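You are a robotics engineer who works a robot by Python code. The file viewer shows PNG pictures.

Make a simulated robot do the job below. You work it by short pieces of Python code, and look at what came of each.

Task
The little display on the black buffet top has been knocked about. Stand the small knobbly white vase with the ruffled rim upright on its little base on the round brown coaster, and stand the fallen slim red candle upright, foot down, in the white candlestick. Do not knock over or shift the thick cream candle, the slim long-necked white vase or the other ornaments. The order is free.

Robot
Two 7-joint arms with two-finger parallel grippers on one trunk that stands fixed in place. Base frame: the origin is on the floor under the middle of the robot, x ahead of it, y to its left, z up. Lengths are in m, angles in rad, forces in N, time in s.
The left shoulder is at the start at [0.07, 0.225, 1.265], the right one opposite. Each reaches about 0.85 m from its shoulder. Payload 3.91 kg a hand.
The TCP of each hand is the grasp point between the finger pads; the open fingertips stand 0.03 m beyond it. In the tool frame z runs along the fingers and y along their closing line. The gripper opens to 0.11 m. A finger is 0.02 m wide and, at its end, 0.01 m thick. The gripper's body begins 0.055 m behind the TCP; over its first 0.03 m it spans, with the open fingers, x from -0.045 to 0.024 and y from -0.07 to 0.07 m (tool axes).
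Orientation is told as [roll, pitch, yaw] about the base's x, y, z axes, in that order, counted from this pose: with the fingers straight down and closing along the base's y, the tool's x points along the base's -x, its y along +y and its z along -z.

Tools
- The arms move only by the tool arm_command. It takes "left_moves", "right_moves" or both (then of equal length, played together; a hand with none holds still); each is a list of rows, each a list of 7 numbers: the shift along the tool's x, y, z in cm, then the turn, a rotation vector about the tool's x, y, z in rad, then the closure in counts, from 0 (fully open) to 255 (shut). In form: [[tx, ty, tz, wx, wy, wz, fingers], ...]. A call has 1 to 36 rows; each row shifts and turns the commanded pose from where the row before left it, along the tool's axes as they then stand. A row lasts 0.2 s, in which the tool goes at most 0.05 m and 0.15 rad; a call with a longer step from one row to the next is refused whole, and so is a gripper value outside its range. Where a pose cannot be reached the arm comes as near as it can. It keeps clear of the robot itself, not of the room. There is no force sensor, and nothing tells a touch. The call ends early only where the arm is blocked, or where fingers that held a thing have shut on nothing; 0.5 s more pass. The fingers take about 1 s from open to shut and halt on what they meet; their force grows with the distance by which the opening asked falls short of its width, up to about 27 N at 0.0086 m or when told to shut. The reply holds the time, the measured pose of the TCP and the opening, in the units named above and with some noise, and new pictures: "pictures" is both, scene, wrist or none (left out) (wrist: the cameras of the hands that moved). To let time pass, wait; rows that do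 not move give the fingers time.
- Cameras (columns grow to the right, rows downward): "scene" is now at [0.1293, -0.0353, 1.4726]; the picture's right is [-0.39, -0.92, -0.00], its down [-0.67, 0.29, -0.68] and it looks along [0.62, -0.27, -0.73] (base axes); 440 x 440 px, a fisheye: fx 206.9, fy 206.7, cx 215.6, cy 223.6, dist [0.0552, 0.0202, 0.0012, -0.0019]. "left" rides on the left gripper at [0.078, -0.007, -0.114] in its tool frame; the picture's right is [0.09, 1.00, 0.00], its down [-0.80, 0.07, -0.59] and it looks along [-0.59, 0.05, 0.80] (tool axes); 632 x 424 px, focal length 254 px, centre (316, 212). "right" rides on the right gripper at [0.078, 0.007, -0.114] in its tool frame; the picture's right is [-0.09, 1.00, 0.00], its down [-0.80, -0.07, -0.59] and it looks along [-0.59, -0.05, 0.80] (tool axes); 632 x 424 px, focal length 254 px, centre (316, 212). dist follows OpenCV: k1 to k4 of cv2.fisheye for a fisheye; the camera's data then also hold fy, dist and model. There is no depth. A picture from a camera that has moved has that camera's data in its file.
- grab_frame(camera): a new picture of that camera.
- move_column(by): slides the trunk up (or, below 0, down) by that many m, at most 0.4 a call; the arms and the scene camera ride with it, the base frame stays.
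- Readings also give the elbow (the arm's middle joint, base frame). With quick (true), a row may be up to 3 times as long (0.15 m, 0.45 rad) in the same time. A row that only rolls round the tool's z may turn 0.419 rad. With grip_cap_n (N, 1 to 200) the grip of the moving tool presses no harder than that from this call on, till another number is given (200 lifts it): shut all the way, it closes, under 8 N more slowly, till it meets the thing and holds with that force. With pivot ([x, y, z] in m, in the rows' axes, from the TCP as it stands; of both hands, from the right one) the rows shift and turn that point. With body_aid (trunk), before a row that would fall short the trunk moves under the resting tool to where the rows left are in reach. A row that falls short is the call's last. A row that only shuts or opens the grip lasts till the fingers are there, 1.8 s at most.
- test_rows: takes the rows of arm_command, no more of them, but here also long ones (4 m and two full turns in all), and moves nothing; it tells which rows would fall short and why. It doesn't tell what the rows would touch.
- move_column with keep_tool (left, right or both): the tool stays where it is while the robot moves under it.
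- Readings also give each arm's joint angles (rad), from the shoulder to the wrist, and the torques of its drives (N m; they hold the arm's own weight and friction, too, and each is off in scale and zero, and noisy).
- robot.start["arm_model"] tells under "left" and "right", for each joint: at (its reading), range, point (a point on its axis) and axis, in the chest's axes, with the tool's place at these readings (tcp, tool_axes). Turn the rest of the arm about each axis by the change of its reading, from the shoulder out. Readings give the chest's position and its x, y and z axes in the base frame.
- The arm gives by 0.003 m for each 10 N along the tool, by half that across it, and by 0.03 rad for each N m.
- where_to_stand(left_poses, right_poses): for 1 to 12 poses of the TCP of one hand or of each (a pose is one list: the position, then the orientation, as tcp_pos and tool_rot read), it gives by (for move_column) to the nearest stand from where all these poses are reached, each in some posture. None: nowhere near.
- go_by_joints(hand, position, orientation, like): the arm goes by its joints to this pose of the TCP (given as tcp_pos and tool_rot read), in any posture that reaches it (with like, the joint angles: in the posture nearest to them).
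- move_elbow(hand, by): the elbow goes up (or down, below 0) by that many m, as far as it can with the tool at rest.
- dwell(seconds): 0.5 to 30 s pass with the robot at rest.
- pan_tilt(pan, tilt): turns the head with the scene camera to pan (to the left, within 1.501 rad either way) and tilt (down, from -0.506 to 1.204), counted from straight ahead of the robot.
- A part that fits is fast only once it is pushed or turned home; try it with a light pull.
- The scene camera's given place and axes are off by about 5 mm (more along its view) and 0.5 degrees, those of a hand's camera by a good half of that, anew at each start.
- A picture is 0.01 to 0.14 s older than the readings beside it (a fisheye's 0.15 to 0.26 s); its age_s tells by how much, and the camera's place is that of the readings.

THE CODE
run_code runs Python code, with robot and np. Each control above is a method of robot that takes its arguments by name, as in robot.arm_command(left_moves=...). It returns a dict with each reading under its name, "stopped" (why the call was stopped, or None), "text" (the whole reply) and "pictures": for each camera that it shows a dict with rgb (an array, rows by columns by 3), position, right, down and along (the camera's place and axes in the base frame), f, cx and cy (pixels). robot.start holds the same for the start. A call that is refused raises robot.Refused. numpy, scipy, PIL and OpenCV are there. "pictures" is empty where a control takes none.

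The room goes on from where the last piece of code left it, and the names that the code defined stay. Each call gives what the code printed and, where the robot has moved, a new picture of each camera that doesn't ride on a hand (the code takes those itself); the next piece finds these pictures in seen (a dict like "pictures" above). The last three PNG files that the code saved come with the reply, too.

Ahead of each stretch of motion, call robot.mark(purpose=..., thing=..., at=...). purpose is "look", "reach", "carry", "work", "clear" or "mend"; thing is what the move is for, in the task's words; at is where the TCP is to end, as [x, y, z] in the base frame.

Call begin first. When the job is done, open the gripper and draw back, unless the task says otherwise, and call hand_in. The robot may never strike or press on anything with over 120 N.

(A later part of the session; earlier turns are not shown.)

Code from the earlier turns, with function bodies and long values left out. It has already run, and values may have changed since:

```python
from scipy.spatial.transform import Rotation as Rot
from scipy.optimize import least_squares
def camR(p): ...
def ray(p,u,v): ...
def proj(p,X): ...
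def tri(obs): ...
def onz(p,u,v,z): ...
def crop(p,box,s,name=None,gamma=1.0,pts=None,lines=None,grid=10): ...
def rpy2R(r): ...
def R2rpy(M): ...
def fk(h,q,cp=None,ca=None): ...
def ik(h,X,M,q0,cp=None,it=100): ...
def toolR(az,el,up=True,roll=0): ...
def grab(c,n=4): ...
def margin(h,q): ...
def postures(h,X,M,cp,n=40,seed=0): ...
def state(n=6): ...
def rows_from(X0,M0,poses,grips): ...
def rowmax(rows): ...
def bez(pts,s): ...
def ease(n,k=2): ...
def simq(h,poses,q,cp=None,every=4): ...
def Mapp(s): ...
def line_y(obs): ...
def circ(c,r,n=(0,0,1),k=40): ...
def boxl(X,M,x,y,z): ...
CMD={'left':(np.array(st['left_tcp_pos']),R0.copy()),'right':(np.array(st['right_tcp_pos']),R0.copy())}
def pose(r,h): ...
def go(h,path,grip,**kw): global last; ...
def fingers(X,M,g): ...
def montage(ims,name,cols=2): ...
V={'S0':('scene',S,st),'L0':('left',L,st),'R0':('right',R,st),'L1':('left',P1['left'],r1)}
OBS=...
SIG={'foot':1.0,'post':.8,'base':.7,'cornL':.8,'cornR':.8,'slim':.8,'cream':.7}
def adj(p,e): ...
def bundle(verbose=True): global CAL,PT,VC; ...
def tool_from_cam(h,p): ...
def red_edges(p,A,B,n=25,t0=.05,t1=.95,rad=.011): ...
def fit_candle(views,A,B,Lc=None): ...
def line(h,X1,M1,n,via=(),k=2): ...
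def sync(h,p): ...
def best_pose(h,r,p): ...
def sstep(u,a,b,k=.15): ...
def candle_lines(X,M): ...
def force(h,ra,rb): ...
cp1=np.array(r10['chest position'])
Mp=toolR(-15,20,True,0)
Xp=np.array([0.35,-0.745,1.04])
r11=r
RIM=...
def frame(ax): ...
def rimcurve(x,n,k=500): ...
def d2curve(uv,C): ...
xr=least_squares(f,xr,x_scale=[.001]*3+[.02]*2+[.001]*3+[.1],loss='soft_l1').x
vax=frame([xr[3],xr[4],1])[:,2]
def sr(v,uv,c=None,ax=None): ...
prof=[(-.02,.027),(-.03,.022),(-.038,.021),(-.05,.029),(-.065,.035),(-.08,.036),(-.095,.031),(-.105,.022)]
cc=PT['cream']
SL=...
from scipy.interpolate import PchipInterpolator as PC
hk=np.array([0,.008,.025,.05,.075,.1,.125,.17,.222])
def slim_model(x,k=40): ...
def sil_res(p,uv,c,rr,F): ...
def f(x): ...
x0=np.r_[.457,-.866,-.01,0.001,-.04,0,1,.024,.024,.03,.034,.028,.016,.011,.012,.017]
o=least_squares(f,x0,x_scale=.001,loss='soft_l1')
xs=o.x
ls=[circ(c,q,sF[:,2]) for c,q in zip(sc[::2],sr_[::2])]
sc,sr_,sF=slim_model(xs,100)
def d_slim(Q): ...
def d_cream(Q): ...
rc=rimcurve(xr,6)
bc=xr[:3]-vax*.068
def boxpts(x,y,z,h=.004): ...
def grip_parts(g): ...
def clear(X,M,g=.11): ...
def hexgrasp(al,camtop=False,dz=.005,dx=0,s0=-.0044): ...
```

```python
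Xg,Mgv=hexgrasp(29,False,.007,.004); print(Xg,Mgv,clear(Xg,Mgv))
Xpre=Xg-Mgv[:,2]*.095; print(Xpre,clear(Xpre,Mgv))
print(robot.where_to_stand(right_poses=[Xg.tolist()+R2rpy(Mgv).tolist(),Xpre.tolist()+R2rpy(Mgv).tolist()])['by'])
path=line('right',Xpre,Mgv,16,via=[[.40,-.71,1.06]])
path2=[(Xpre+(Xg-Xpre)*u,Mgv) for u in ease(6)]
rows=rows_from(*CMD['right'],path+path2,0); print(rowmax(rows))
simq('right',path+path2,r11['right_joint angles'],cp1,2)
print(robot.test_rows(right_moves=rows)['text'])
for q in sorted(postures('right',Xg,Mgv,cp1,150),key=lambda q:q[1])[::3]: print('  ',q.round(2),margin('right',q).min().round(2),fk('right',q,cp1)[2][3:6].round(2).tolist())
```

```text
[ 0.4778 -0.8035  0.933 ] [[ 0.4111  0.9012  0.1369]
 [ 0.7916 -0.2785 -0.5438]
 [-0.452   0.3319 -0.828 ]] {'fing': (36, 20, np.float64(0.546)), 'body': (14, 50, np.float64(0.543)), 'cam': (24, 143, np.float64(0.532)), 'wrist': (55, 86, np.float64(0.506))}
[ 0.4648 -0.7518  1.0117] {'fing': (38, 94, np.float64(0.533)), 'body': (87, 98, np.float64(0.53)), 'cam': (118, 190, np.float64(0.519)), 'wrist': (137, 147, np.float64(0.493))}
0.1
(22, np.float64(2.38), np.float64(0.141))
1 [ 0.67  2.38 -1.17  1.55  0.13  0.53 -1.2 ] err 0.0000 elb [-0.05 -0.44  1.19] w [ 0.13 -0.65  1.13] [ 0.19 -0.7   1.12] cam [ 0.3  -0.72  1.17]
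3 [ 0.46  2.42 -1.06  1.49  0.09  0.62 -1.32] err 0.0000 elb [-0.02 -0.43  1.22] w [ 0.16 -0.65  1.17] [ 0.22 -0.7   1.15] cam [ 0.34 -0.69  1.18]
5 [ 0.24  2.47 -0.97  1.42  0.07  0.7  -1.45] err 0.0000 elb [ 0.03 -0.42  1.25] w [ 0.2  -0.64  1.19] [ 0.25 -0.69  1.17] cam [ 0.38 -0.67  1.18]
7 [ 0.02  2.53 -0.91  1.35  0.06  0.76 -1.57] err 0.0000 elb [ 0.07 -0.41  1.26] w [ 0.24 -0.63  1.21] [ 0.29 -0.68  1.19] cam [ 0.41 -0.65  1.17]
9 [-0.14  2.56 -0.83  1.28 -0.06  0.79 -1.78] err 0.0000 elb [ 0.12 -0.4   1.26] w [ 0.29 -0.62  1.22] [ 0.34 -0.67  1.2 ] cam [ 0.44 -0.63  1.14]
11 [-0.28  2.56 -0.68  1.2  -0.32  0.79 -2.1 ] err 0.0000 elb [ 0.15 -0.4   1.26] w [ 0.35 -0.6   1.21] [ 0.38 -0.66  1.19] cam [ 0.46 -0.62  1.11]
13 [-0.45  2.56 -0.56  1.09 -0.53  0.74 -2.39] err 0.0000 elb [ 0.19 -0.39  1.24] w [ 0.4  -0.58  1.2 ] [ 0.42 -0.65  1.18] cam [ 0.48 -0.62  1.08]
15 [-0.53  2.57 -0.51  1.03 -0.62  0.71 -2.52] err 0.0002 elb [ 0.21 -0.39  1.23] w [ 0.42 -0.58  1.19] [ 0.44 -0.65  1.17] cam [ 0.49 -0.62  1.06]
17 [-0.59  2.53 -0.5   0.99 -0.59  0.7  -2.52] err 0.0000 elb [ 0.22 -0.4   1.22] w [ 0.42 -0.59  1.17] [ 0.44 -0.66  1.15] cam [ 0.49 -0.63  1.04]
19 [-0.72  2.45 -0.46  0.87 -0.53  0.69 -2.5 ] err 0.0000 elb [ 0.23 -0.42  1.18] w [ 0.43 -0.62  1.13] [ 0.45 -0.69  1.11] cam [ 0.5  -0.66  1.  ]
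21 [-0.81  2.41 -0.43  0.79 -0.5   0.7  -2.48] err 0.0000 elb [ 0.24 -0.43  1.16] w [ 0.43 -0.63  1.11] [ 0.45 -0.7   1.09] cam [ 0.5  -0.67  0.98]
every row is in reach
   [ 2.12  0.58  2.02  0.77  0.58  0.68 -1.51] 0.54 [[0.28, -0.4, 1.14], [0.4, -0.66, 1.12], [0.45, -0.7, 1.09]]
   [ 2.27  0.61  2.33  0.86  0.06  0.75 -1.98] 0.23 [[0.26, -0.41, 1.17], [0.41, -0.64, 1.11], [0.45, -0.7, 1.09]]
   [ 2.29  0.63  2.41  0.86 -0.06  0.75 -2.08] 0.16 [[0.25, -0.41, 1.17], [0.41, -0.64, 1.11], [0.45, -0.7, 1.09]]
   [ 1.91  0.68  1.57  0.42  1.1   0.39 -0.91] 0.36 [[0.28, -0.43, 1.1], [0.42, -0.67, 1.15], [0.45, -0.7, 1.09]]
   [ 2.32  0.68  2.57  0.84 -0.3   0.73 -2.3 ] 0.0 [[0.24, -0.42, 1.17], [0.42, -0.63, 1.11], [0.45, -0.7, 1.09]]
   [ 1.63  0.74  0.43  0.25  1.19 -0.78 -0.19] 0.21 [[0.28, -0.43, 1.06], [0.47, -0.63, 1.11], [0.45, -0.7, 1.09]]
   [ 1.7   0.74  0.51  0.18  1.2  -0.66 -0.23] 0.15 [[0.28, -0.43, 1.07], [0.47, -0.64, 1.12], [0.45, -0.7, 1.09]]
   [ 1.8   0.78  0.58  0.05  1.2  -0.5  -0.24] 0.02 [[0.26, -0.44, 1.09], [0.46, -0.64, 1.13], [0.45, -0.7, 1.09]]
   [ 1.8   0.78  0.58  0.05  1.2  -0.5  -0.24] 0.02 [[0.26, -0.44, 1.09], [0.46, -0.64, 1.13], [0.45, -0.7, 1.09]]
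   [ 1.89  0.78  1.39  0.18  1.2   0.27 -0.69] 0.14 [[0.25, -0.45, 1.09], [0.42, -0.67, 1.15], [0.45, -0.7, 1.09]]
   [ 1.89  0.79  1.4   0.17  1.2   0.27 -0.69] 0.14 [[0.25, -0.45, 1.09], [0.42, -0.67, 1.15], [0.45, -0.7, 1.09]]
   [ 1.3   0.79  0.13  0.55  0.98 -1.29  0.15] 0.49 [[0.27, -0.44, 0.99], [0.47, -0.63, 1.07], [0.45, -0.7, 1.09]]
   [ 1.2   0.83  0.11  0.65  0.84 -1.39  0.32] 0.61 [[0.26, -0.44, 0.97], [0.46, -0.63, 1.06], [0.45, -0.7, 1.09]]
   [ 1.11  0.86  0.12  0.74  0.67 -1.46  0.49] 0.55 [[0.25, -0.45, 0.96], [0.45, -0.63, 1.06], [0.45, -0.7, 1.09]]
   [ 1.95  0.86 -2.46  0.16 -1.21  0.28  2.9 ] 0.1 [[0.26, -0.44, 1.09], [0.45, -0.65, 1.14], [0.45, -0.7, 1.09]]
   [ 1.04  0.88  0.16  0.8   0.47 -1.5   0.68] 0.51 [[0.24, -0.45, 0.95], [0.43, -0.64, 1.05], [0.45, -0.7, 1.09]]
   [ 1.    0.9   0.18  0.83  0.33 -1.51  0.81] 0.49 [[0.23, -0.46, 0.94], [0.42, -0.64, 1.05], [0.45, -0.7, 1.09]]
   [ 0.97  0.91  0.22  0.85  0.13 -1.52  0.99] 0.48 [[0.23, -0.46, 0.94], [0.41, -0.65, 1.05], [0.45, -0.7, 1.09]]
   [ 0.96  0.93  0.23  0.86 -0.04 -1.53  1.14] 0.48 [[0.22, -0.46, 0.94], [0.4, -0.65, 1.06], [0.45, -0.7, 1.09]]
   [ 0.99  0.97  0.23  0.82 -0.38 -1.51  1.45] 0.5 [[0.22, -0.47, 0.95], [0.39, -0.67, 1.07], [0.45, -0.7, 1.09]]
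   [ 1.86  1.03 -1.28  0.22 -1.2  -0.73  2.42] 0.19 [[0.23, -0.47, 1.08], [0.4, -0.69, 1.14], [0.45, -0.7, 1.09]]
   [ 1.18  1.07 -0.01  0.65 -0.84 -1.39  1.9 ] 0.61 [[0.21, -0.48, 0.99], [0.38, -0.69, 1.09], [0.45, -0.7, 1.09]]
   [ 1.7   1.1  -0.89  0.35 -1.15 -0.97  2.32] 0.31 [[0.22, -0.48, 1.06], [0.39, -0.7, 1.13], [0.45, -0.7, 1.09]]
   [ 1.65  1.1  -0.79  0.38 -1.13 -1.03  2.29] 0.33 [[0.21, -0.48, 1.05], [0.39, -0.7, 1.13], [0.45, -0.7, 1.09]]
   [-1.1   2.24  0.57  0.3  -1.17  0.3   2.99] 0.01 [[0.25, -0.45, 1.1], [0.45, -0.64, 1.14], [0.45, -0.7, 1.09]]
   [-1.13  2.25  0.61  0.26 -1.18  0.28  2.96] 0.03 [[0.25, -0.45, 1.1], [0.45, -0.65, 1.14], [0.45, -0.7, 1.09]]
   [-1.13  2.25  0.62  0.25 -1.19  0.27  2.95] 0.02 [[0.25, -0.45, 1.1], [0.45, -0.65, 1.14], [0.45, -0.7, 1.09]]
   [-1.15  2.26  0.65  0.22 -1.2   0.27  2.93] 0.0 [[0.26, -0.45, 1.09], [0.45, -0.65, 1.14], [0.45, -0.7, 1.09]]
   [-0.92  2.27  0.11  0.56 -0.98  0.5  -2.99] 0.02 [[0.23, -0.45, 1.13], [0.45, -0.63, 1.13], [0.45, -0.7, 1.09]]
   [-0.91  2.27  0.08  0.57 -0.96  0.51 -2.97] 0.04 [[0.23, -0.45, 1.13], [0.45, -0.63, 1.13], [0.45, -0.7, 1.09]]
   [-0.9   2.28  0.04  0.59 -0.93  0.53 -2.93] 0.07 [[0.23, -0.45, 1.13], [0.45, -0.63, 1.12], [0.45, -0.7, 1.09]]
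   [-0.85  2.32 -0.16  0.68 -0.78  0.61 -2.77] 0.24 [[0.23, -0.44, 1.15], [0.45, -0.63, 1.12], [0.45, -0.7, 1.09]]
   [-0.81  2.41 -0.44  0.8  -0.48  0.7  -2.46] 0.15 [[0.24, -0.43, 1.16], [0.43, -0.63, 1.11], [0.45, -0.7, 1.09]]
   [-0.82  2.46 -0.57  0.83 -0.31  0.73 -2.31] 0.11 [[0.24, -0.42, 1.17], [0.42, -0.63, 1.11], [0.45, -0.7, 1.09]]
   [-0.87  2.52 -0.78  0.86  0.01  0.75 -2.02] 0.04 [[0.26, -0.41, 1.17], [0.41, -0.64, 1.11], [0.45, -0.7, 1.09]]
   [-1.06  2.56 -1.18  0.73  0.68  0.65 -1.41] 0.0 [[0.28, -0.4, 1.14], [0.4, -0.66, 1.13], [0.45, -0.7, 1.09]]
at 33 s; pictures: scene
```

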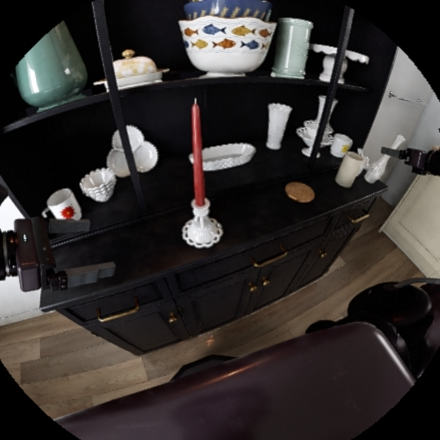

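```python
VP=[(-.013,.036),(-.02,.027),(-.029,.0245),(-.036,.027),(-.043,.031),(-.053,.034),(-.065,.0365),(-.08,.034),(-.092,.027),(-.098,.02),(-.102,.02)]
def vase_pts():
    return np.vstack([rimcurve(xr,6,120)]+[circ(xr[:3]+vax*s,q,vax,30) for s,q in VP])
def plan_carry(Xg,Mgv,az=-55,hover=.02):
    aT=Mgv.T@vax; bT=Mgv.T@(xr[:3]-vax*.102-Xg)
    Mu=Rot.align_vectors([[0,0,1]],[vax])[0].as_matrix()@Mgv
    Mu=Rot.from_rotvec([0,0,np.radians(az)-np.arctan2(Mu[1,2],Mu[0,2])]).as_matrix()@Mu
    Xe=PT['coaster']+[0,0,hover]-Mu@bT
    p1=[(bez([Xg,Xg+[.011,.001,.012],Xg+[.014,-.001,.045]],u),Mgv) for u in np.linspace(0,1,11)[1:]**1.3]
    X1=p1[-1][0]; w=Rot.from_matrix(Mu@Mgv.T).as_rotvec()
    p2=[(bez([X1,X1+[0,-.003,.09],[.485,-.81,1.10],[.46,-.66,1.13],[.47,-.49,1.10],Xe+[0,0,.07],Xe],u),Rot.from_rotvec(w*sstep(u,.06,.8)).as_matrix()@Mgv) for u in ease(22)]
    return p1,p2,aT,bT
p1,p2,aT,bT=plan_carry(Xg,Mgv); VT=(vase_pts()-Xg)@Mgv
for X,M in p1[::3]+p2:
    W=X+VT@M.T; print(X.round(3),'vase',round(d_cream(W).min()*1000),round(d_slim(W).min()*1000),W[:,0].max().round(3),W[:,2].min().round(3),'xmax',max(v[2] for v in clear(X,M,.094).values()))
print(p2[-1])
for dz in [0,.06,.1]:
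    print('dz',dz)
    q=np.array(r11['right_joint angles']); q,_=ik('right',Xp,Mp,q,cp1+[0,0,dz])
    simq('right',path+path2+p1[2::3]+p2,q,cp1+[0,0,dz],3)
```

```text
1.096] vase 41 133 0.53 0.99 xmax 0.54
[ 0.475 -0.652  1.096] vase 50 160 0.529 0.989 xmax 0.54
[ 0.475 -0.622  1.094] vase 65 187 0.53 0.987 xmax 0.54
[ 0.475 -0.593  1.088] vase 81 214 0.53 0.982 xmax 0.541
[ 0.476 -0.565  1.08 ] vase 97 239 0.532 0.974 xmax 0.542
[ 0.478 -0.541  1.07 ] vase 112 261 0.534 0.964 xmax 0.544
[ 0.481 -0.521  1.057] vase 126 281 0.536 0.952 xmax 0.546
[ 0.483 -0.505  1.042] vase 139 297 0.539 0.937 xmax 0.548
[ 0.486 -0.494  1.025] vase 148 305 0.541 0.92 xmax 0.551
[ 0.489 -0.487  1.006] vase 150 309 0.544 0.902 xmax 0.554
[ 0.49  -0.484  0.986] vase 147 306 0.546 0.882 xmax 0.555
[ 0.491 -0.484  0.973] vase 146 303 0.546 0.868 xmax 0.556
[ 0.491 -0.484  0.966] vase 145 302 0.546 0.861 xmax 0.556
(array([ 0.4912, -0.4836,  0.9656]), array([[-0.2781,  0.8192,  0.5017],
       [ 0.3971,  0.5736, -0.7164],
       [-0.8746, -0.    , -0.4848]]))
dz 0
2 [ 0.56  2.4  -1.11  1.52  0.1   0.58 -1.26] err 0.0000 elb [-0.04 -0.44  1.21] w [ 0.15 -0.65  1.15] [ 0.2  -0.7   1.14] cam [ 0.32 -0.7   1.18]
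5 [ 0.24  2.47 -0.97  1.42  0.07  0.7  -1.45] err 0.0000 elb [ 0.03 -0.42  1.25] w [ 0.2  -0.64  1.19] [ 0.25 -0.69  1.17] cam [ 0.38 -0.67  1.18]
8 [-0.08  2.56 -0.89  1.32  0.06  0.78 -1.63] err 0.0000 elb [ 0.1  -0.4   1.27] w [ 0.27 -0.63  1.21] [ 0.31 -0.68  1.2 ] cam [ 0.43 -0.64  1.16]
11 [-0.28  2.56 -0.68  1.2  -0.32  0.79 -2.1 ] err 0.0000 elb [ 0.15 -0.4   1.26] w [ 0.35 -0.6   1.21] [ 0.38 -0.66  1.19] cam [ 0.46 -0.62  1.11]
14 [-0.5   2.57 -0.53  1.05 -0.59  0.72 -2.48] err 0.0000 elb [ 0.2  -0.39  1.23] w [ 0.41 -0.58  1.19] [ 0.43 -0.65  1.17] cam [ 0.49 -0.62  1.07]
17 [-0.59  2.53 -0.5   0.99 -0.59  0.7  -2.52] err 0.0000 elb [ 0.22 -0.4   1.22] w [ 0.42 -0.59  1.17] [ 0.44 -0.66  1.15] cam [ 0.49 -0.63  1.04]
20 [-0.78  2.42 -0.44  0.82 -0.51  0.69 -2.49] err 0.0000 elb [ 0.23 -0.43  1.17] w [ 0.43 -0.63  1.12] [ 0.45 -0.7   1.1 ] cam [ 0.5  -0.66  0.99]
23 [-0.85  2.42 -0.43  0.72 -0.49  0.77 -2.48] err 0.0000 elb [ 0.24 -0.42  1.16] w [ 0.44 -0.63  1.12] [ 0.46 -0.7   1.11] cam [ 0.51 -0.67  1.  ]
26 [-0.87  2.45 -0.48  0.56 -0.49  0.93 -2.49] err 0.0000 elb [ 0.25 -0.42  1.16] w [ 0.45 -0.63  1.16] [ 0.47 -0.7   1.16] cam [ 0.52 -0.67  1.05]
29 [-0.7   2.54 -0.55  0.72 -0.52  0.86 -2.63] err 0.0000 elb [ 0.24 -0.4   1.2 ] w [ 0.44 -0.6   1.21] [ 0.45 -0.68  1.21] cam [ 0.5  -0.65  1.09]
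32 [-0.36  2.57 -0.34  1.09 -0.82  0.46 -3.  ] err 0.0023 elb [ 0.17 -0.39  1.25] w [ 0.42 -0.54  1.24] [ 0.43 -0.61  1.22] cam [ 0.47 -0.59  1.1 ]
35 [-0.08  2.57 -0.2   1.57 -0.97  0.07 -3.  ] err 0.0280 elb [ 0.11 -0.39  1.27] w [ 0.39 -0.45  1.24] [ 0.41 -0.51  1.2 ] cam [ 0.43 -0.51  1.09]
38 [-0.    2.57 -0.05  1.88 -1.09 -0.13 -3.  ] err 0.0258 elb [ 0.09 -0.39  1.28] w [ 0.37 -0.36  1.21] [ 0.39 -0.41  1.17] cam [ 0.41 -0.44  1.06]
41 [-0.04  2.57  0.04  2.03 -1.12 -0.23 -3.  ] err 0.0073 elb [ 0.1  -0.38  1.28] w [ 0.36 -0.32  1.18] [ 0.39 -0.36  1.13] cam [ 0.4  -0.39  1.01]
44 [-0.19  2.56  0.07  2.08 -1.11 -0.32 -2.88] err 0.0000 elb [ 0.13 -0.38  1.27] w [ 0.37 -0.3   1.13] [ 0.4  -0.35  1.08] cam [ 0.41 -0.37  0.96]
46 [-0.24  2.56  0.07  2.09 -1.1  -0.36 -2.84] err 0.0001 elb [ 0.15 -0.39  1.27] w [ 0.37 -0.3   1.11] [ 0.4  -0.35  1.06] cam [ 0.41 -0.37  0.94]
dz 0.06
2 [ 0.61  2.32 -1.22  1.56  0.14  0.49 -1.34] err 0.0000 elb [-0.04 -0.45  1.25] w [ 0.15 -0.65  1.16] [ 0.2  -0.7   1.14] cam [ 0.32 -0.7   1.18]
5 [ 0.27  2.38 -1.01  1.49  0.04  0.58 -1.54] err 0.0000 elb [ 0.02 -0.44  1.29] w [ 0.2  -0.64  1.2 ] [ 0.25 -0.69  1.17] cam [ 0.38 -0.67  1.18]
8 [-0.07  2.48 -0.87  1.4  -0.01  0.64 -1.72] err 0.0000 elb [ 0.1  -0.42  1.31] w [ 0.27 -0.63  1.22] [ 0.31 -0.68  1.2 ] cam [ 0.43 -0.64  1.16]
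11 [-0.36  2.57 -0.77  1.29 -0.12  0.66 -1.95] err 0.0000 elb [ 0.17 -0.4   1.31] w [ 0.34 -0.61  1.22] [ 0.38 -0.66  1.19] cam [ 0.46 -0.62  1.11]
14 [-0.56  2.57 -0.59  1.16 -0.41  0.62 -2.31] err 0.0000 elb [ 0.21 -0.39  1.28] w [ 0.41 -0.58  1.2 ] [ 0.43 -0.65  1.17] cam [ 0.49 -0.62  1.07]
17 [-0.65  2.52 -0.56  1.09 -0.42  0.6  -2.35] err 0.0000 elb [ 0.23 -0.4   1.26] w [ 0.42 -0.6   1.18] [ 0.44 -0.66  1.15] cam [ 0.49 -0.63  1.04]
20 [-0.87  2.41 -0.48  0.89 -0.35  0.61 -2.33] err 0.0000 elb [ 0.24 -0.43  1.21] w [ 0.43 -0.63  1.12] [ 0.45 -0.7   1.1 ] cam [ 0.5  -0.66  0.99]
23 [-0.91  2.41 -0.47  0.8  -0.35  0.67 -2.32] err 0.0000 elb [ 0.25 -0.43  1.2 ] w [ 0.44 -0.63  1.13] [ 0.46 -0.7   1.11] cam [ 0.51 -0.67  1.  ]
26 [-0.88  2.44 -0.51  0.72 -0.36  0.79 -2.35] err 0.0000 elb [ 0.25 -0.42  1.21] w [ 0.44 -0.63  1.17] [ 0.47 -0.7   1.16] cam [ 0.52 -0.67  1.05]
29 [-0.7   2.54 -0.6   0.89 -0.37  0.72 -2.46] err 0.0000 elb [ 0.24 -0.4   1.26] w [ 0.43 -0.61  1.22] [ 0.45 -0.68  1.21] cam [ 0.5  -0.65  1.09]
32 [-0.38  2.56 -0.42  1.24 -0.68  0.37 -2.86] err 0.0000 elb [ 0.18 -0.39  1.31] w [ 0.41 -0.54  1.25] [ 0.43 -0.61  1.22] cam [ 0.47 -0.59  1.1 ]
35 [-0.13  2.57 -0.29  1.62 -0.85  0.06 -3.  ] err 0.0000 elb [ 0.12 -0.39  1.33] w [ 0.39 -0.46  1.26] [ 0.41 -0.52  1.21] cam [ 0.43 -0.51  1.09]
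38 [-0.05  2.57 -0.15  1.93 -0.96 -0.18 -3.  ] err 0.0024 elb [ 0.1  -0.39  1.33] w [ 0.37 -0.38  1.23] [ 0.39 -0.43  1.18] cam [ 0.41 -0.44  1.06]
41 [-0.14  2.57 -0.03  2.08 -1.03 -0.34 -2.93] err 0.0000 elb [ 0.12 -0.39  1.33] w [ 0.36 -0.32  1.19] [ 0.39 -0.37  1.13] cam [ 0.4  -0.39  1.01]
44 [-0.34  2.57  0.05  2.1  -1.06 -0.44 -2.76] err 0.0000 elb [ 0.17 -0.38  1.32] w [ 0.38 -0.3   1.14] [ 0.4  -0.35  1.08] cam [ 0.41 -0.37  0.96]
46 [-0.41  2.56  0.05  2.09 -1.05 -0.49 -2.73] err 0.0001 elb [ 0.19 -0.38  1.31] w [ 0.38 -0.3   1.12] [ 0.4  -0.35  1.06] cam [ 0.41 -0.37  0.94]
dz 0.1
2 [ 0.65  2.27 -1.3   1.57  0.16  0.43 -1.4 ] err 0.0000 elb [-0.04 -0.46  1.27] w [ 0.15 -0.65  1.16] [ 0.2  -0.7   1.14] cam [ 0.32 -0.7   1.18]
5 [ 0.31  2.31 -1.04  1.52  0.01  0.51 -1.61] err 0.0000 elb [ 0.02 -0.45  1.31] w [ 0.2  -0.65  1.21] [ 0.25 -0.69  1.17] cam [ 0.38 -0.67  1.18]
8 [-0.05  2.4  -0.85  1.43 -0.07  0.56 -1.79] err 0.0000 elb [ 0.09 -0.43  1.34] w [ 0.27 -0.63  1.23] [ 0.31 -0.68  1.2 ] cam [ 0.43 -0.64  1.16]
11 [-0.39  2.52 -0.75  1.33 -0.12  0.58 -1.95] err 0.0000 elb [ 0.17 -0.41  1.34] w [ 0.34 -0.61  1.23] [ 0.38 -0.66  1.19] cam [ 0.46 -0.62  1.11]
14 [-0.63  2.57 -0.63  1.21 -0.3   0.56 -2.21] err 0.0000 elb [ 0.23 -0.39  1.31] w [ 0.4  -0.59  1.21] [ 0.43 -0.65  1.17] cam [ 0.49 -0.62  1.07]
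17 [-0.73  2.52 -0.59  1.12 -0.31  0.54 -2.25] err 0.0000 elb [ 0.24 -0.4   1.29] w [ 0.42 -0.6   1.18] [ 0.44 -0.66  1.15] cam [ 0.49 -0.63  1.04]
20 [-0.96  2.41 -0.49  0.9  -0.25  0.56 -2.22] err 0.0000 elb [ 0.25 -0.43  1.24] w [ 0.42 -0.63  1.13] [ 0.45 -0.7   1.1 ] cam [ 0.5  -0.66  0.99]
23 [-0.99  2.41 -0.48  0.82 -0.25  0.62 -2.22] err 0.0000 elb [ 0.26 -0.43  1.23] w [ 0.43 -0.64  1.14] [ 0.46 -0.7   1.11] cam [ 0.51 -0.67  1.  ]
26 [-0.93  2.44 -0.53  0.77 -0.27  0.72 -2.25] err 0.0000 elb [ 0.26 -0.42  1.24] w [ 0.44 -0.64  1.18] [ 0.47 -0.7   1.16] cam [ 0.52 -0.67  1.05]
29 [-0.75  2.54 -0.64  0.96 -0.27  0.64 -2.36] err 0.0000 elb [ 0.24 -0.4   1.29] w [ 0.42 -0.61  1.23] [ 0.45 -0.68  1.21] cam [ 0.5  -0.65  1.09]
32 [-0.43  2.56 -0.47  1.3  -0.59  0.31 -2.76] err 0.0000 elb [ 0.19 -0.39  1.34] w [ 0.41 -0.55  1.26] [ 0.43 -0.61  1.22] cam [ 0.47 -0.59  1.1 ]
35 [-0.18  2.57 -0.33  1.67 -0.78 -0.   -2.93] err 0.0000 elb [ 0.13 -0.39  1.37] w [ 0.39 -0.46  1.26] [ 0.41 -0.52  1.21] cam [ 0.43 -0.51  1.09]
38 [-0.12  2.57 -0.19  1.96 -0.89 -0.25 -2.94] err 0.0002 elb [ 0.12 -0.39  1.37] w [ 0.37 -0.38  1.24] [ 0.39 -0.43  1.18] cam [ 0.41 -0.44  1.06]
41 [-0.25  2.57 -0.05  2.1  -0.99 -0.42 -2.85] err 0.0000 elb [ 0.15 -0.39  1.36] w [ 0.37 -0.33  1.19] [ 0.39 -0.37  1.13] cam [ 0.4  -0.39  1.01]
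44 [-0.47  2.57  0.05  2.09 -1.04 -0.52 -2.69] err 0.0000 elb [ 0.2  -0.38  1.34] w [ 0.39 -0.31  1.14] [ 0.4  -0.35  1.08] cam [ 0.41 -0.37  0.96]
46 [-0.54  2.57  0.06  2.07 -1.03 -0.56 -2.66] err 0.0001 elb [ 0.21 -0.38  1.33] w [ 0.39 -0.31  1.12] [ 0.4  -0.35  1.06] cam [ 0.41 -0.37  0.94]
at 33 s; pictures: none, as the robot has not moved
```

```python
for X,M in p1[::3]+p2[:9]:
    W=X+VT@M.T; print(X.round(3),'vase',round(d_cream(W).min()*1000),round(d_slim(W).min()*1000),W[:,0].max().round(3),W[:,2].min().round(3),'xmax',max(v[2] for v in clear(X,M,.094).values()))
for az in [-65,-75,-85]:
    p1,p2,aT,bT=plan_carry(Xg,Mgv,az)
    full=path[1::2]+path2[2::3]+p1[4::5]+p2+[(p2[-1][0]-[0,0,.022],p2[-1][1])]
    print(az,robot.test_rows(right_moves=rows_from(*CMD['right'],full,0))['text'])
    for dz in [0,.06]:
        q=np.array(r11['right_joint angles']); Q=[];E=[]
        for X,M in [(Xp,Mp)]+path+path2+p1+p2:
            q,e=ik('right',X,M,q,cp1+[0,0,dz]);Q.append(q);E.append(e)
        print('  dz',dz,'maxerr',round(max(E),4),np.min([margin('right',q) for q in Q],0).round(2),q.round(2),fk('right',q,cp1+[0,0,dz])[2][3:6].round(2).tolist())
```

```text
[ 0.479 -0.803  0.934] vase 0 -2 0.544 0.837 xmax 0.544
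[ 0.484 -0.803  0.942] vase 2 5 0.549 0.845 xmax 0.549
[ 0.489 -0.803  0.956] vase 4 15 0.554 0.859 xmax 0.554
[ 0.492 -0.804  0.978] vase 7 27 0.557 0.881 xmax 0.557
[ 0.492 -0.805  0.987] vase 7 30 0.557 0.889 xmax 0.557
[ 0.492 -0.805  1.003] vase 8 35 0.557 0.906 xmax 0.557
[ 0.491 -0.804  1.024] vase 9 38 0.556 0.927 xmax 0.556
[ 0.489 -0.799  1.042] vase 13 42 0.553 0.944 xmax 0.554
[ 0.487 -0.79   1.058] vase 15 47 0.548 0.957 xmax 0.551
[ 0.485 -0.776  1.071] vase 20 55 0.543 0.968 xmax 0.548
[ 0.482 -0.758  1.081] vase 27 67 0.538 0.977 xmax 0.546
[ 0.48  -0.736  1.089] vase 34 85 0.533 0.984 xmax 0.544
[ 0.478 -0.71   1.094] vase 38 107 0.53 0.988 xmax 0.542
-65 right hand would fall short: row 20, 21, 22, 23, 24, 25 (row 20: joint 2, 7 at its end (1 is at the shoulder); short by 0.007 m and 0.017 rad; another posture of the arm reaches the last pose; with body_aid the robot looks for a place from which the rows are in reach)
  dz 0 maxerr 0.0167 [0.28 0.   1.33 0.49 0.12 1.03 0.  ] [-0.39  2.57  0.22  1.98 -1.32 -0.3  -2.68] [[0.18, -0.38, 1.25], [0.41, -0.28, 1.11], [0.42, -0.33, 1.06]]
  dz 0.06 maxerr 0.0002 [0.24 0.   1.19 0.52 0.17 1.19 0.06] [-0.55  2.57  0.21  1.98 -1.29 -0.39 -2.56] [[0.22, -0.38, 1.29], [0.42, -0.28, 1.11], [0.42, -0.33, 1.06]]
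-75 right hand would fall short: row 20, 21, 22, 23, 24, 28, 29, 30, 31, 32, 33, 34, 35 (row 20: joint 2, 7 at its end (1 is at the shoulder); short by 0.01 m and 0.017 rad; the last pose is in reach with the trunk moved by 0.05 m; with body_aid the robot looks for a place from which the rows are in reach)
  dz 0 maxerr 0.0132 [0.28 0.   1.33 0.49 0.   1.03 0.  ] [-0.51  2.57  0.32  1.86 -1.47 -0.23 -2.6 ] [[0.21, -0.38, 1.24], [0.44, -0.27, 1.11], [0.45, -0.33, 1.06]]
  dz 0.06 maxerr 0.0043 [0.24 0.   1.19 0.65 0.   1.19 0.1 ] [-0.68  2.57  0.34  1.85 -1.47 -0.3  -2.46] [[0.24, -0.38, 1.27], [0.45, -0.27, 1.11], [0.45, -0.32, 1.06]]
-85 right hand would fall short: row 20, 21, 22, 23, 25, 26, 27, 28, 29, 30, 31, 32, 33, 34, 35 (row 20: joint 2, 7 at its end (1 is at the shoulder); short by 0.013 m and 0.035 rad; the last pose is in reach with the trunk moved by 0.15 m; with body_aid the robot looks for a place from which the rows are in reach)
  dz 0 maxerr 0.0459 [0.28 0.   1.33 0.49 0.   1.02 0.  ] [-0.53  2.57  0.29  1.78 -1.47 -0.16 -2.56] [[0.21, -0.38, 1.24], [0.45, -0.29, 1.11], [0.46, -0.35, 1.06]]
  dz 0.06 maxerr 0.0343 [0.24 0.   1.19 0.68 0.   1.18 0.12] [-0.7   2.57  0.33  1.76 -1.47 -0.21 -2.44] [[0.25, -0.38, 1.27], [0.47, -0.28, 1.11], [0.46, -0.34, 1.06]]
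at 33 s; pictures: scene
```

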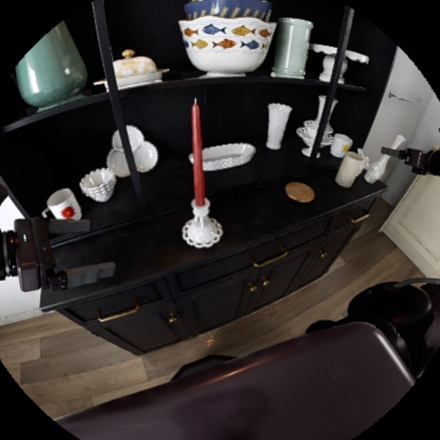

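```python
p1,p2,aT,bT=plan_carry(Xg,Mgv,-60)
qn=np.array(r11['right_joint angles'])
for seed in [[1.11,0.86,0.12,0.74,0.67,-1.46,0.49],[0.97,0.91,0.22,0.85,0.13,-1.52,0.99],[2.12,0.58,2.02,0.77,0.58,0.68,-1.51]]:
    q,e=ik('right',Xpre,Mgv,seed,cp1); qpre=q.copy(); Q=[];E=[];W=[]
    for X,M in path2+p1+p2:
        q,e=ik('right',X,M,q,cp1);Q.append(q);E.append(e);W.append(fk('right',q,cp1)[2][3:6])
    print('pre',qpre.round(2),'maxerr',round(max(E),4),np.min([margin('right',q) for q in Q],0).round(2),q.round(2),W[-1].round(2).tolist())
    for u in np.linspace(0,1,9):
        t,T,pts,_=fk('right',qn+(qpre-qn)*u,cp1); c=clear(t,T); print('    ',round(u,2),t.round(3),T[:,2].round(2),'slim',min(v[1] for v in c.values()),'cream',min(v[0] for v in c.values()),'xmax',max(v[2] for v in c.values()))
```

```text
pre [ 1.11  0.96 -0.09  0.98  0.79 -1.79  0.47] maxerr 0.0002 [1.45 1.25 2.13 0.44 0.6  0.02 2.41] [ 0.49  1.22 -0.44  2.08  0.87 -1.89  0.54] [[0.14, -0.5, 0.94], [0.37, -0.35, 0.99], [0.41, -0.34, 1.06]]
     0.0 [ 0.346 -0.74   1.043] [ 0.91 -0.24 -0.34] slim 64 cream 101 xmax 0.393
     0.12 [ 0.418 -0.753  1.12 ] [ 0.94 -0.34 -0.  ] slim 50 cream 151 xmax 0.468
     0.25 [ 0.451 -0.763  1.199] [ 0.83 -0.45  0.32] slim 90 cream 171 xmax 0.498
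     0.38 [ 0.448 -0.78   1.26 ] [ 0.61 -0.6   0.52] slim 131 cream 188 xmax 0.475
     0.5 [ 0.424 -0.805  1.281] [ 0.33 -0.78  0.53] slim 140 cream 197 xmax 0.472
     0.62 [ 0.399 -0.83   1.254] [ 0.09 -0.94  0.32] slim 131 cream 203 xmax 0.476
     0.75 [ 0.394 -0.839  1.186] [-0.02 -1.   -0.06] slim 102 cream 149 xmax 0.476
     0.88 [ 0.418 -0.816  1.096] [ 0.01 -0.87 -0.49] slim 47 cream 114 xmax 0.49
     1.0 [ 0.465 -0.752  1.012] [ 0.14 -0.54 -0.83] slim 94 cream 38 xmax 0.533
pre [ 0.99  0.94  0.17  1.1   0.14 -1.78  1.  ] maxerr 0.0002 [1.43 1.22 2.35 0.4  1.32 0.09 1.98] [ 0.27  0.88  0.09  2.12 -0.04 -1.82  0.99] [[0.14, -0.45, 0.85], [0.35, -0.37, 1.01], [0.41, -0.34, 1.06]]
     0.0 [ 0.346 -0.74   1.043] [ 0.91 -0.24 -0.34] slim 64 cream 101 xmax 0.393
     0.12 [ 0.425 -0.748  1.108] [ 0.94 -0.34 -0.07] slim 44 cream 141 xmax 0.476
     0.25 [ 0.471 -0.753  1.177] [ 0.87 -0.46  0.19] slim 91 cream 144 xmax 0.518
     0.38 [ 0.484 -0.764  1.231] [ 0.71 -0.61  0.36] slim 125 cream 168 xmax 0.514
     0.5 [ 0.473 -0.784  1.255] [ 0.5  -0.78  0.37] slim 144 cream 199 xmax 0.523
     0.62 [ 0.456 -0.806  1.238] [ 0.31 -0.93  0.2 ] slim 131 cream 181 xmax 0.52
     0.75 [ 0.445 -0.817  1.181] [ 0.18 -0.98 -0.12] slim 124 cream 143 xmax 0.515
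     0.88 [ 0.448 -0.802  1.099] [ 0.14 -0.85 -0.5 ] slim 31 cream 120 xmax 0.519
     1.0 [ 0.465 -0.752  1.012] [ 0.14 -0.54 -0.83] slim 94 cream 38 xmax 0.533
pre [ 2.29  0.35  1.89  1.02  0.66  0.7  -1.51] maxerr 0.0002 [0.68 0.   0.48 0.44 0.05 1.03 1.02] [ 0.94 -0.4   0.5   2.01  1.37 -0.42 -1.52] [[0.3, -0.11, 0.87], [0.4, -0.27, 1.09], [0.41, -0.34, 1.06]]
     0.0 [ 0.346 -0.74   1.043] [ 0.91 -0.24 -0.34] slim 64 cream 101 xmax 0.393
     0.12 [ 0.442 -0.636  1.25 ] [0.98 0.08 0.2 ] slim 198 cream 254 xmax 0.478
     0.25 [ 0.352 -0.549  1.461] [0.63 0.33 0.7 ] slim 348 cream 390 xmax 0.393
     0.38 [ 0.129 -0.536  1.563] [0.   0.38 0.93] slim 446 cream 499 xmax 0.186
     0.5 [-0.095 -0.612  1.5  ] [-0.62  0.21  0.76] slim 487 cream 557 xmax 0.081
     0.62 [-0.185 -0.742  1.31 ] [-0.96 -0.1   0.28] slim 427 cream 506 xmax 0.04
     0.75 [-0.08  -0.852  1.102] [-0.86 -0.42 -0.28] slim 286 cream 366 xmax 0.136
     0.88 [ 0.177 -0.869  0.987] [-0.43 -0.59 -0.69] slim 116 cream 159 xmax 0.316
     1.0 [ 0.465 -0.752  1.012] [ 0.14 -0.54 -0.83] slim 94 cream 38 xmax 0.533
at 33 s; pictures: none, as the robot has not moved
```

```python
def plan_carry(Xg,Mgv,az=-60,hover=.02,a=.06,b=.8,xm=.46):
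    aT=Mgv.T@vax; bT=Mgv.T@(xr[:3]-vax*.102-Xg)
    Mu=Rot.align_vectors([[0,0,1]],[vax])[0].as_matrix()@Mgv
    Mu=Rot.from_rotvec([0,0,np.radians(az)-np.arctan2(Mu[1,2],Mu[0,2])]).as_matrix()@Mu
    Xe=PT['coaster']+[0,0,hover]-Mu@bT
    p1=[(bez([Xg,Xg+[.011,.001,.012],Xg+[.014,-.001,.045]],u),Mgv) for u in np.linspace(0,1,11)[1:]**1.3]
    X1=p1[-1][0]; w=Rot.from_matrix(Mu@Mgv.T).as_rotvec()
    p2=[(bez([X1,X1+[0,-.003,.09],[.485,-.81,1.10],[xm,-.66,1.11],[xm+.01,-.49,1.05],Xe+[0,0,.05],Xe],u),Rot.from_rotvec(w*sstep(u,a,b)).as_matrix()@Mgv) for u in ease(22)]
    return p1,p2,aT,bT
for dz in[0,.06,.09]:
  for az,a,b,xm in[(-60,.06,.8,.46),(-62,.3,.95,.46),(-62,.4,.97,.44)]:
    p1,p2,aT,bT=plan_carry(Xg,Mgv,az,.02,a,b,xm)
    full=path[1::2]+path2[2::3]+p1[4::5]+p2+[(p2[-1][0]-[0,0,.022],p2[-1][1])]
    q=qn.copy();Q=[];E=[]
    for X,M in [(Xp,Mp)]+path+path2+p1+p2:
        q,e=ik('right',X,M,q,cp1+[0,0,dz]);Q.append(q);E.append(e)
    print(dz,az,a,b,np.min([margin('right',q) for q in Q],0).round(2),[round(d_cream(X+VT@M.T).min()*1000) for X,M in p2[2:12]],robot.test_rows(right_moves=rows_from(*CMD['right'],[(X-[0,0,dz],M) for X,M in full],0))['text'][:150])
```

```text
0 -60 0.06 0.8 [0.28 0.   1.33 0.48 0.25 1.03 0.  ] [9, 12, 13, 16, 21, 24, 25, 24, 35, 50] right hand would fall short: row 21, 22, 23, 24, 25 (row 21: joint 2, 7 at its end (1 is at the shoulder); short by 0.016 m and 0.052 rad; another pos
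0 -62 0.3 0.95 [0.28 0.   1.33 0.48 0.19 0.99 0.1 ] [9, 13, 17, 22, 27, 31, 32, 36, 45, 60] every row is in reach
0 -62 0.4 0.97 [0.28 0.   1.33 0.48 0.18 0.99 0.15] [9, 13, 16, 21, 27, 32, 34, 40, 49, 65] every row is in reach
0.06 -60 0.06 0.8 [0.24 0.   1.19 0.46 0.29 1.19 0.07] [9, 12, 13, 16, 21, 24, 25, 24, 35, 50] every row is in reach
0.06 -62 0.3 0.95 [0.24 0.   1.19 0.49 0.24 1.16 0.27] [9, 13, 17, 22, 27, 31, 32, 36, 45, 60] every row is in reach
0.06 -62 0.4 0.97 [0.24 0.   1.19 0.49 0.24 1.16 0.35] [9, 13, 16, 21, 27, 32, 34, 40, 49, 65] every row is in reach
0.09 -60 0.06 0.8 [0.18 0.   1.12 0.46 0.3  1.25 0.13] [9, 12, 13, 16, 21, 24, 25, 24, 35, 50] every row is in reach
0.09 -62 0.3 0.95 [0.18 0.   1.12 0.49 0.25 1.22 0.34] [9, 13, 17, 22, 27, 31, 32, 36, 45, 60] every row is in reach
0.09 -62 0.4 0.97 [0.18 0.   1.12 0.49 0.25 1.22 0.42] [9, 13, 16, 21, 27, 32, 34, 40, 49, 65] every row is in reach
at 33 s; pictures: scene
```

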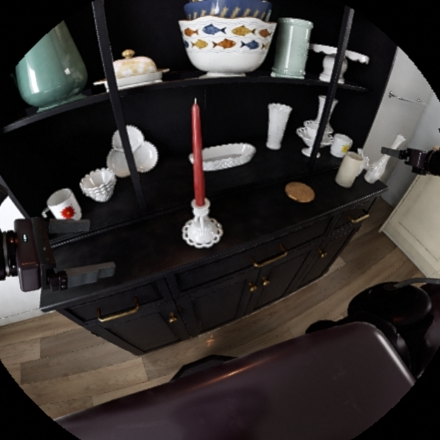

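```python
cs=[clear(X,M) for X,M in path]
print('slim',[min(v[1] for v in c.values()) for c in cs]);print('cream',[min(v[0] for v in c.values()) for c in cs]);print([max(v[2] for v in c.values()) for c in cs][-1])
assert min(min(v[0],v[1]) for c in cs for v in c.values())>25
robot.mark(purpose='reach',thing='small knobbly white vase',at=Xg.round(3).tolist())
r=go('right',path[:11],0); r12=r
P12={c:grab(c,6) for c in ['right']}
r=go('right',path[11:],0); r13=r
P13={c:grab(c,6) for c in ['scene','right']}
ls=[rimcurve(xr,6),[xr[:3],xr[:3]-vax*.102],circ(PT['cream'],.0325),circ(PT['slim'],.017)]
crop(adj(P12['right'],CAL['right']),(100,0,500,260),3,'a.png',1.0,lines=ls,grid=20)
crop(adj(P13['right'],CAL['right']),(100,0,500,260),3,'b.png',1.0,lines=ls,grid=20)
crop(P13['scene'],(260,50,440,220),7,'c.png',.5,grid=10)
```

```text
slim [56, 53, 52, 52, 52, 53, 55, 59, 65, 72, 80, 88, 94, 97, 98, 94]
cream [93, 91, 87, 83, 80, 76, 71, 65, 59, 54, 49, 44, 40, 38, 38, 38]
0.533
rows (11, np.float64(0.97), np.float64(0.141))
t 35.8 stopped None tcp [ 0.4306 -0.7338  1.0324] err mm [ 1.6  0.4 -1.3] rot err [ 0.003 -0.     0.003] gap 0.1096
q [-0.126, 2.505, -0.639, 1.248, -0.445, 0.763, -2.122] tau [8.99, 14.73, 3.42, -7.63, 0.58, -0.48, 0.06] elbow [0.1131, -0.4133, 1.2554] chest [0.0028, -0.001, 1.0248]
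rows (5, np.float64(1.18), np.float64(0.141))
t 37.2 stopped None tcp [ 0.4654 -0.7507  1.0115] err mm [ 0.6  1.1 -0.2] rot err [0.002 0.001 0.002] gap 0.1096
q [-0.489, 2.545, -0.457, 1.052, -0.714, 0.67, -2.599] tau [13.01, 11.88, 1.23, -7.88, 0.13, -0.59, 0.07] elbow [0.2024, -0.4033, 1.2304] chest [0.003, -0.0009, 1.0243]
at 37 s; pictures: scene, a.png, b.png, c.png
```

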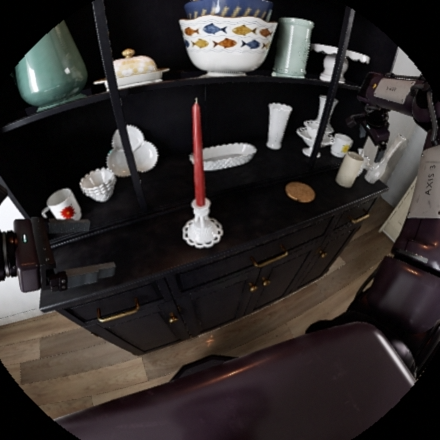

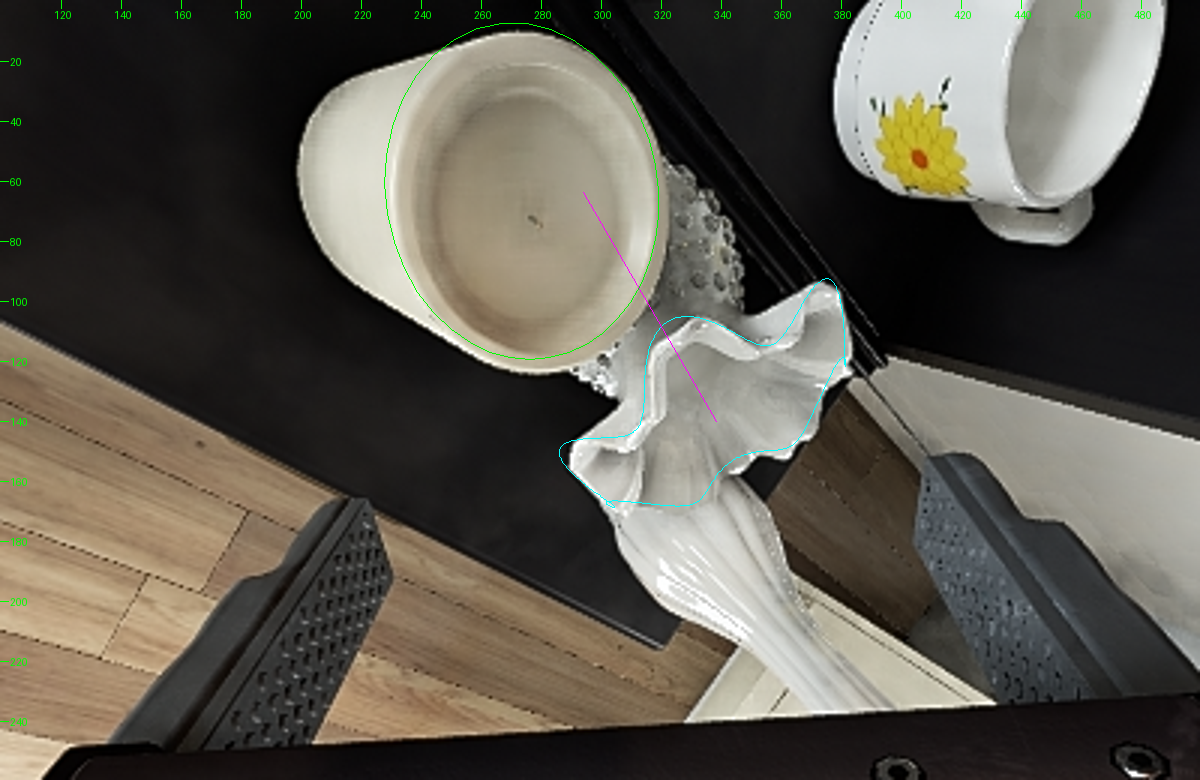

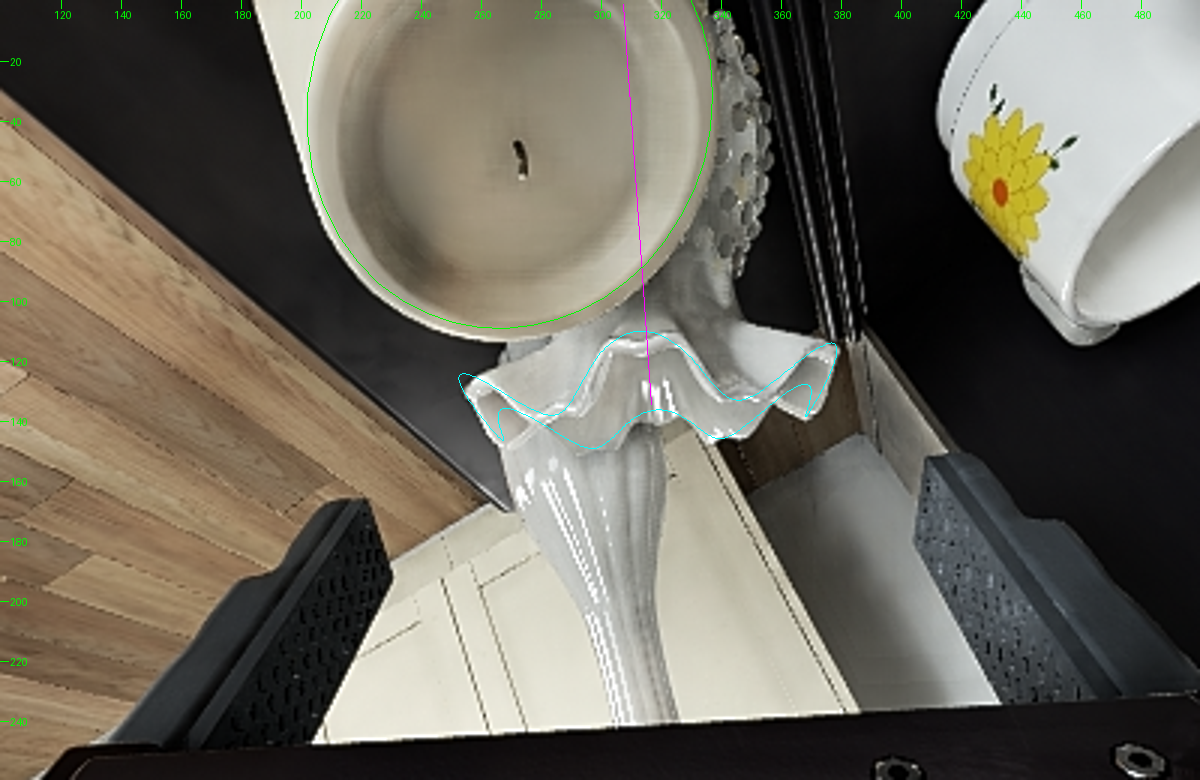

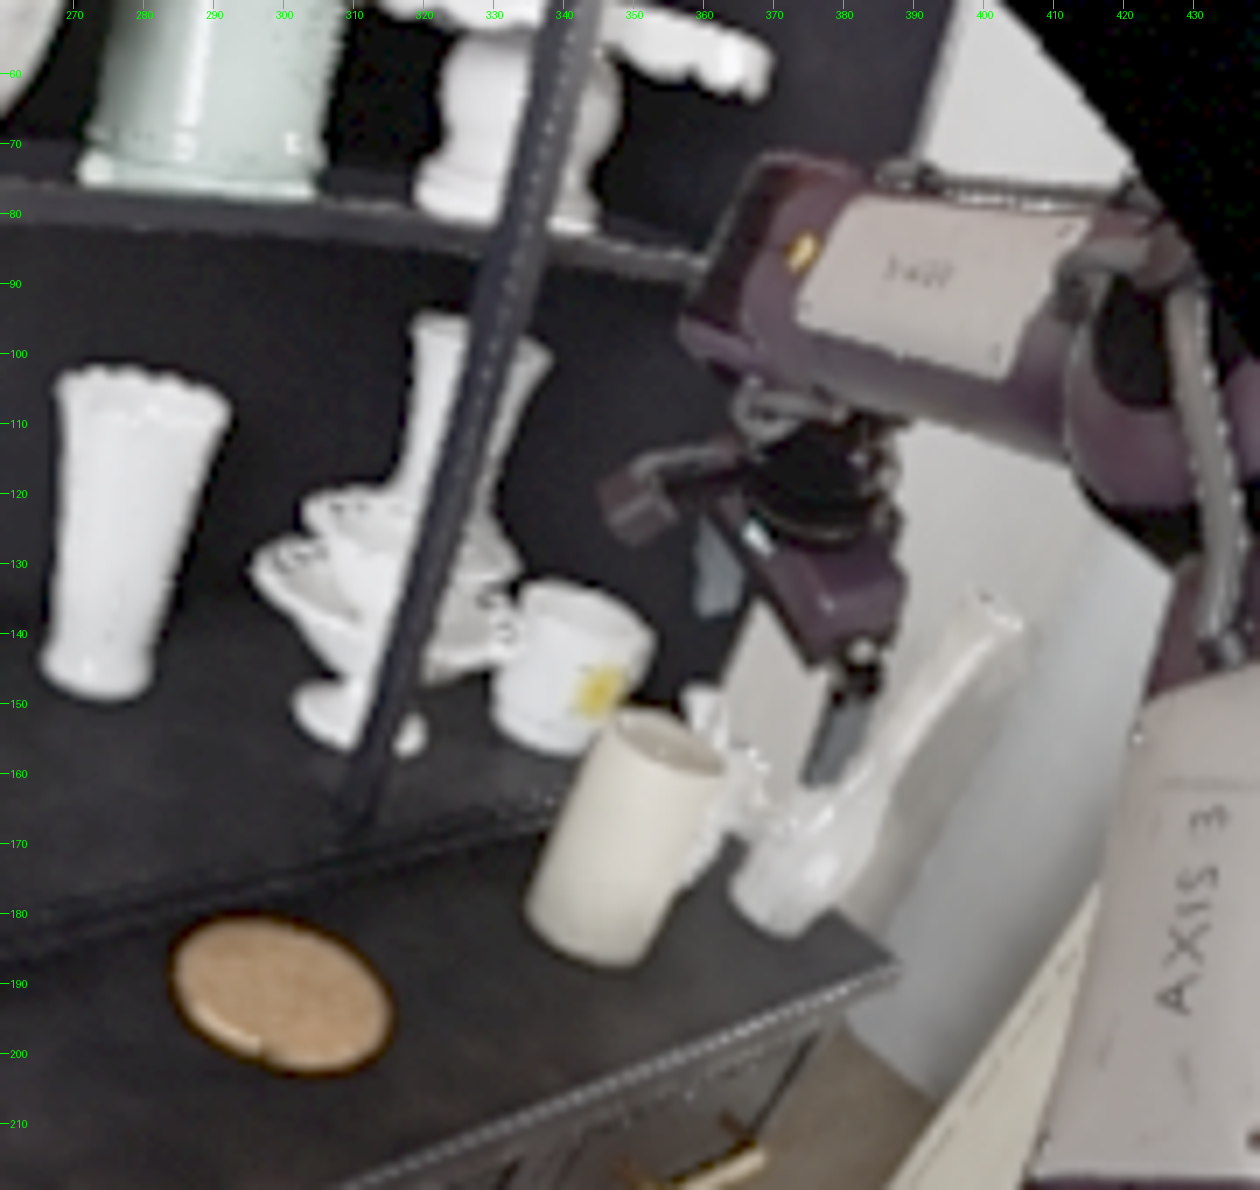

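```python
V['R12']=('right',P12['right'],r12);V['R13']=('right',P13['right'],r13)
OBS['flower']={'R11':(331.8,110.3),'R12':(405.8,52.3),'R13':(432.8,63.5),'S11':(345,148.3),'S0':(327.6,191.7)};SIG['flower']=.5
OBS['cwick']={'R11':(262,162.5),'R12':(279.8,75),'R13':(273.8,59)};SIG['cwick']=.7
OBS['cornR'].update({'R12':(320.3,215.8),'R13':(269,170.5)})
bundle(True)
ls=[rimcurve(xr,6)]
crop(VC['R12'],(275,80,395,180),11,'a.png',1.3,lines=ls)
crop(VC['R13'],(240,85,390,165),9,'b.png',1.3,lines=ls)
```

```text
cost 25.71174629428148 finger [0.0098 0.0291]
scene [-0.0032 -0.0024 -0.0058  0.0014  0.0017 -0.0026]
left [ 0.0008 -0.0012 -0.0021  0.0032 -0.0008  0.0028]
right [ 0.0013  0.001   0.0046 -0.0071 -0.0019 -0.0046]
sock [ 0.4583 -0.1347  0.9344] sd [0.6 0.8 1. ] {'S0': [0.0, -0.2], 'L0': [0.1, 0.1], 'R0': [-0.0, 0.1], 'L1': [-0.3, 0.0], 'L4': [-0.0, 0.1], 'R4': [-0.1, 0.0], 'R10': [0.0, -0.0]}
base [ 0.4581 -0.1346  0.837 ] sd [0.7 0.9 1.3] {'S0': [0.1, -0.2], 'L0': [0.3, 0.4], 'R0': [-0.7, 0.2], 'L1': [0.0, -0.1], 'L2': [-0.1, 0.2]}
coaster [ 0.4931 -0.4877  0.8409] sd [1.2 1.  1.7] {'S0': [0.1, 0.1], 'L0': [-0.3, -0.4], 'R0': [0.2, -0.4], 'L1': [1.2, -0.1], 'R10': [0.0, 0.2], 'S11': [-0.1, -0.1]}
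foot [0.4682 0.0052 0.8456] sd [0.8 1.5 1.3] {'S0': [-0.9, 0.2], 'L0': [0.5, -0.3], 'R0': [-0.5, -0.4], 'L1': [-0.1, 0.5], 'L2': [0.3, -0.2]}
wick [0.4928 0.2452 0.8556] sd [3.  4.3 7.8] {'S0': [-0.0, -0.0], 'L0': [-0.0, -0.0]}
post [ 0.5707 -0.0007  0.8594] sd [0.9 1.4 1.2] {'L0': [-0.4, 1.2], 'R0': [0.3, 0.3], 'L1': [-0.2, -0.2], 'L2': [-0.3, -0.1]}
cornL [0.3854 0.3047 0.8359] sd [ 2.4  6.9 10.9] {'S0': [0.2, 0.0], 'L0': [0.1, 0.1]}
cornR [ 0.3839 -0.9332  0.8342] sd [1.2 3.2 3.1] {'S0': [-0.5, 0.0], 'R0': [-0.4, 0.4], 'S11': [0.6, -0.2], 'R12': [-0.4, 0.2], 'R13': [0.1, -0.3]}
cream [ 0.4829 -0.7142  0.9509] sd [1.7 1.  1.8] {'S0': [0.2, -0.3], 'R0': [-0.6, 1.4], 'R11': [-0.2, 0.6], 'S11': [-0.2, 0.4]}
slim [ 0.4131 -0.8659  1.0589] sd [2.3 2.8 1.7] {'S0': [0.1, 0.2], 'R0': [0.8, -0.8], 'R11': [0.3, -0.2], 'S11': [-0.6, -0.6]}
foot4 [ 0.3838 -0.1373  0.9596] sd [0.8 1.  1.8] {'L4': [0.1, -0.0], 'R4': [0.0, 0.3], 'S4': [-0.1, 0.5]}
flower [ 0.5952 -0.8301  0.908 ] sd [1.5 1.6 1.6] {'R11': [0.1, 0.0], 'R12': [0.1, -0.2], 'R13': [-0.1, 0.0], 'S11': [0.3, 0.1], 'S0': [0.0, 0.1]}
cwick [ 0.4815 -0.7148  0.951 ] sd [0.7 0.8 1.2] {'R11': [0.5, -0.5], 'R12': [-0.5, -0.1], 'R13': [0.0, 0.1]}
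at 37 s; pictures: a.png, b.png
```

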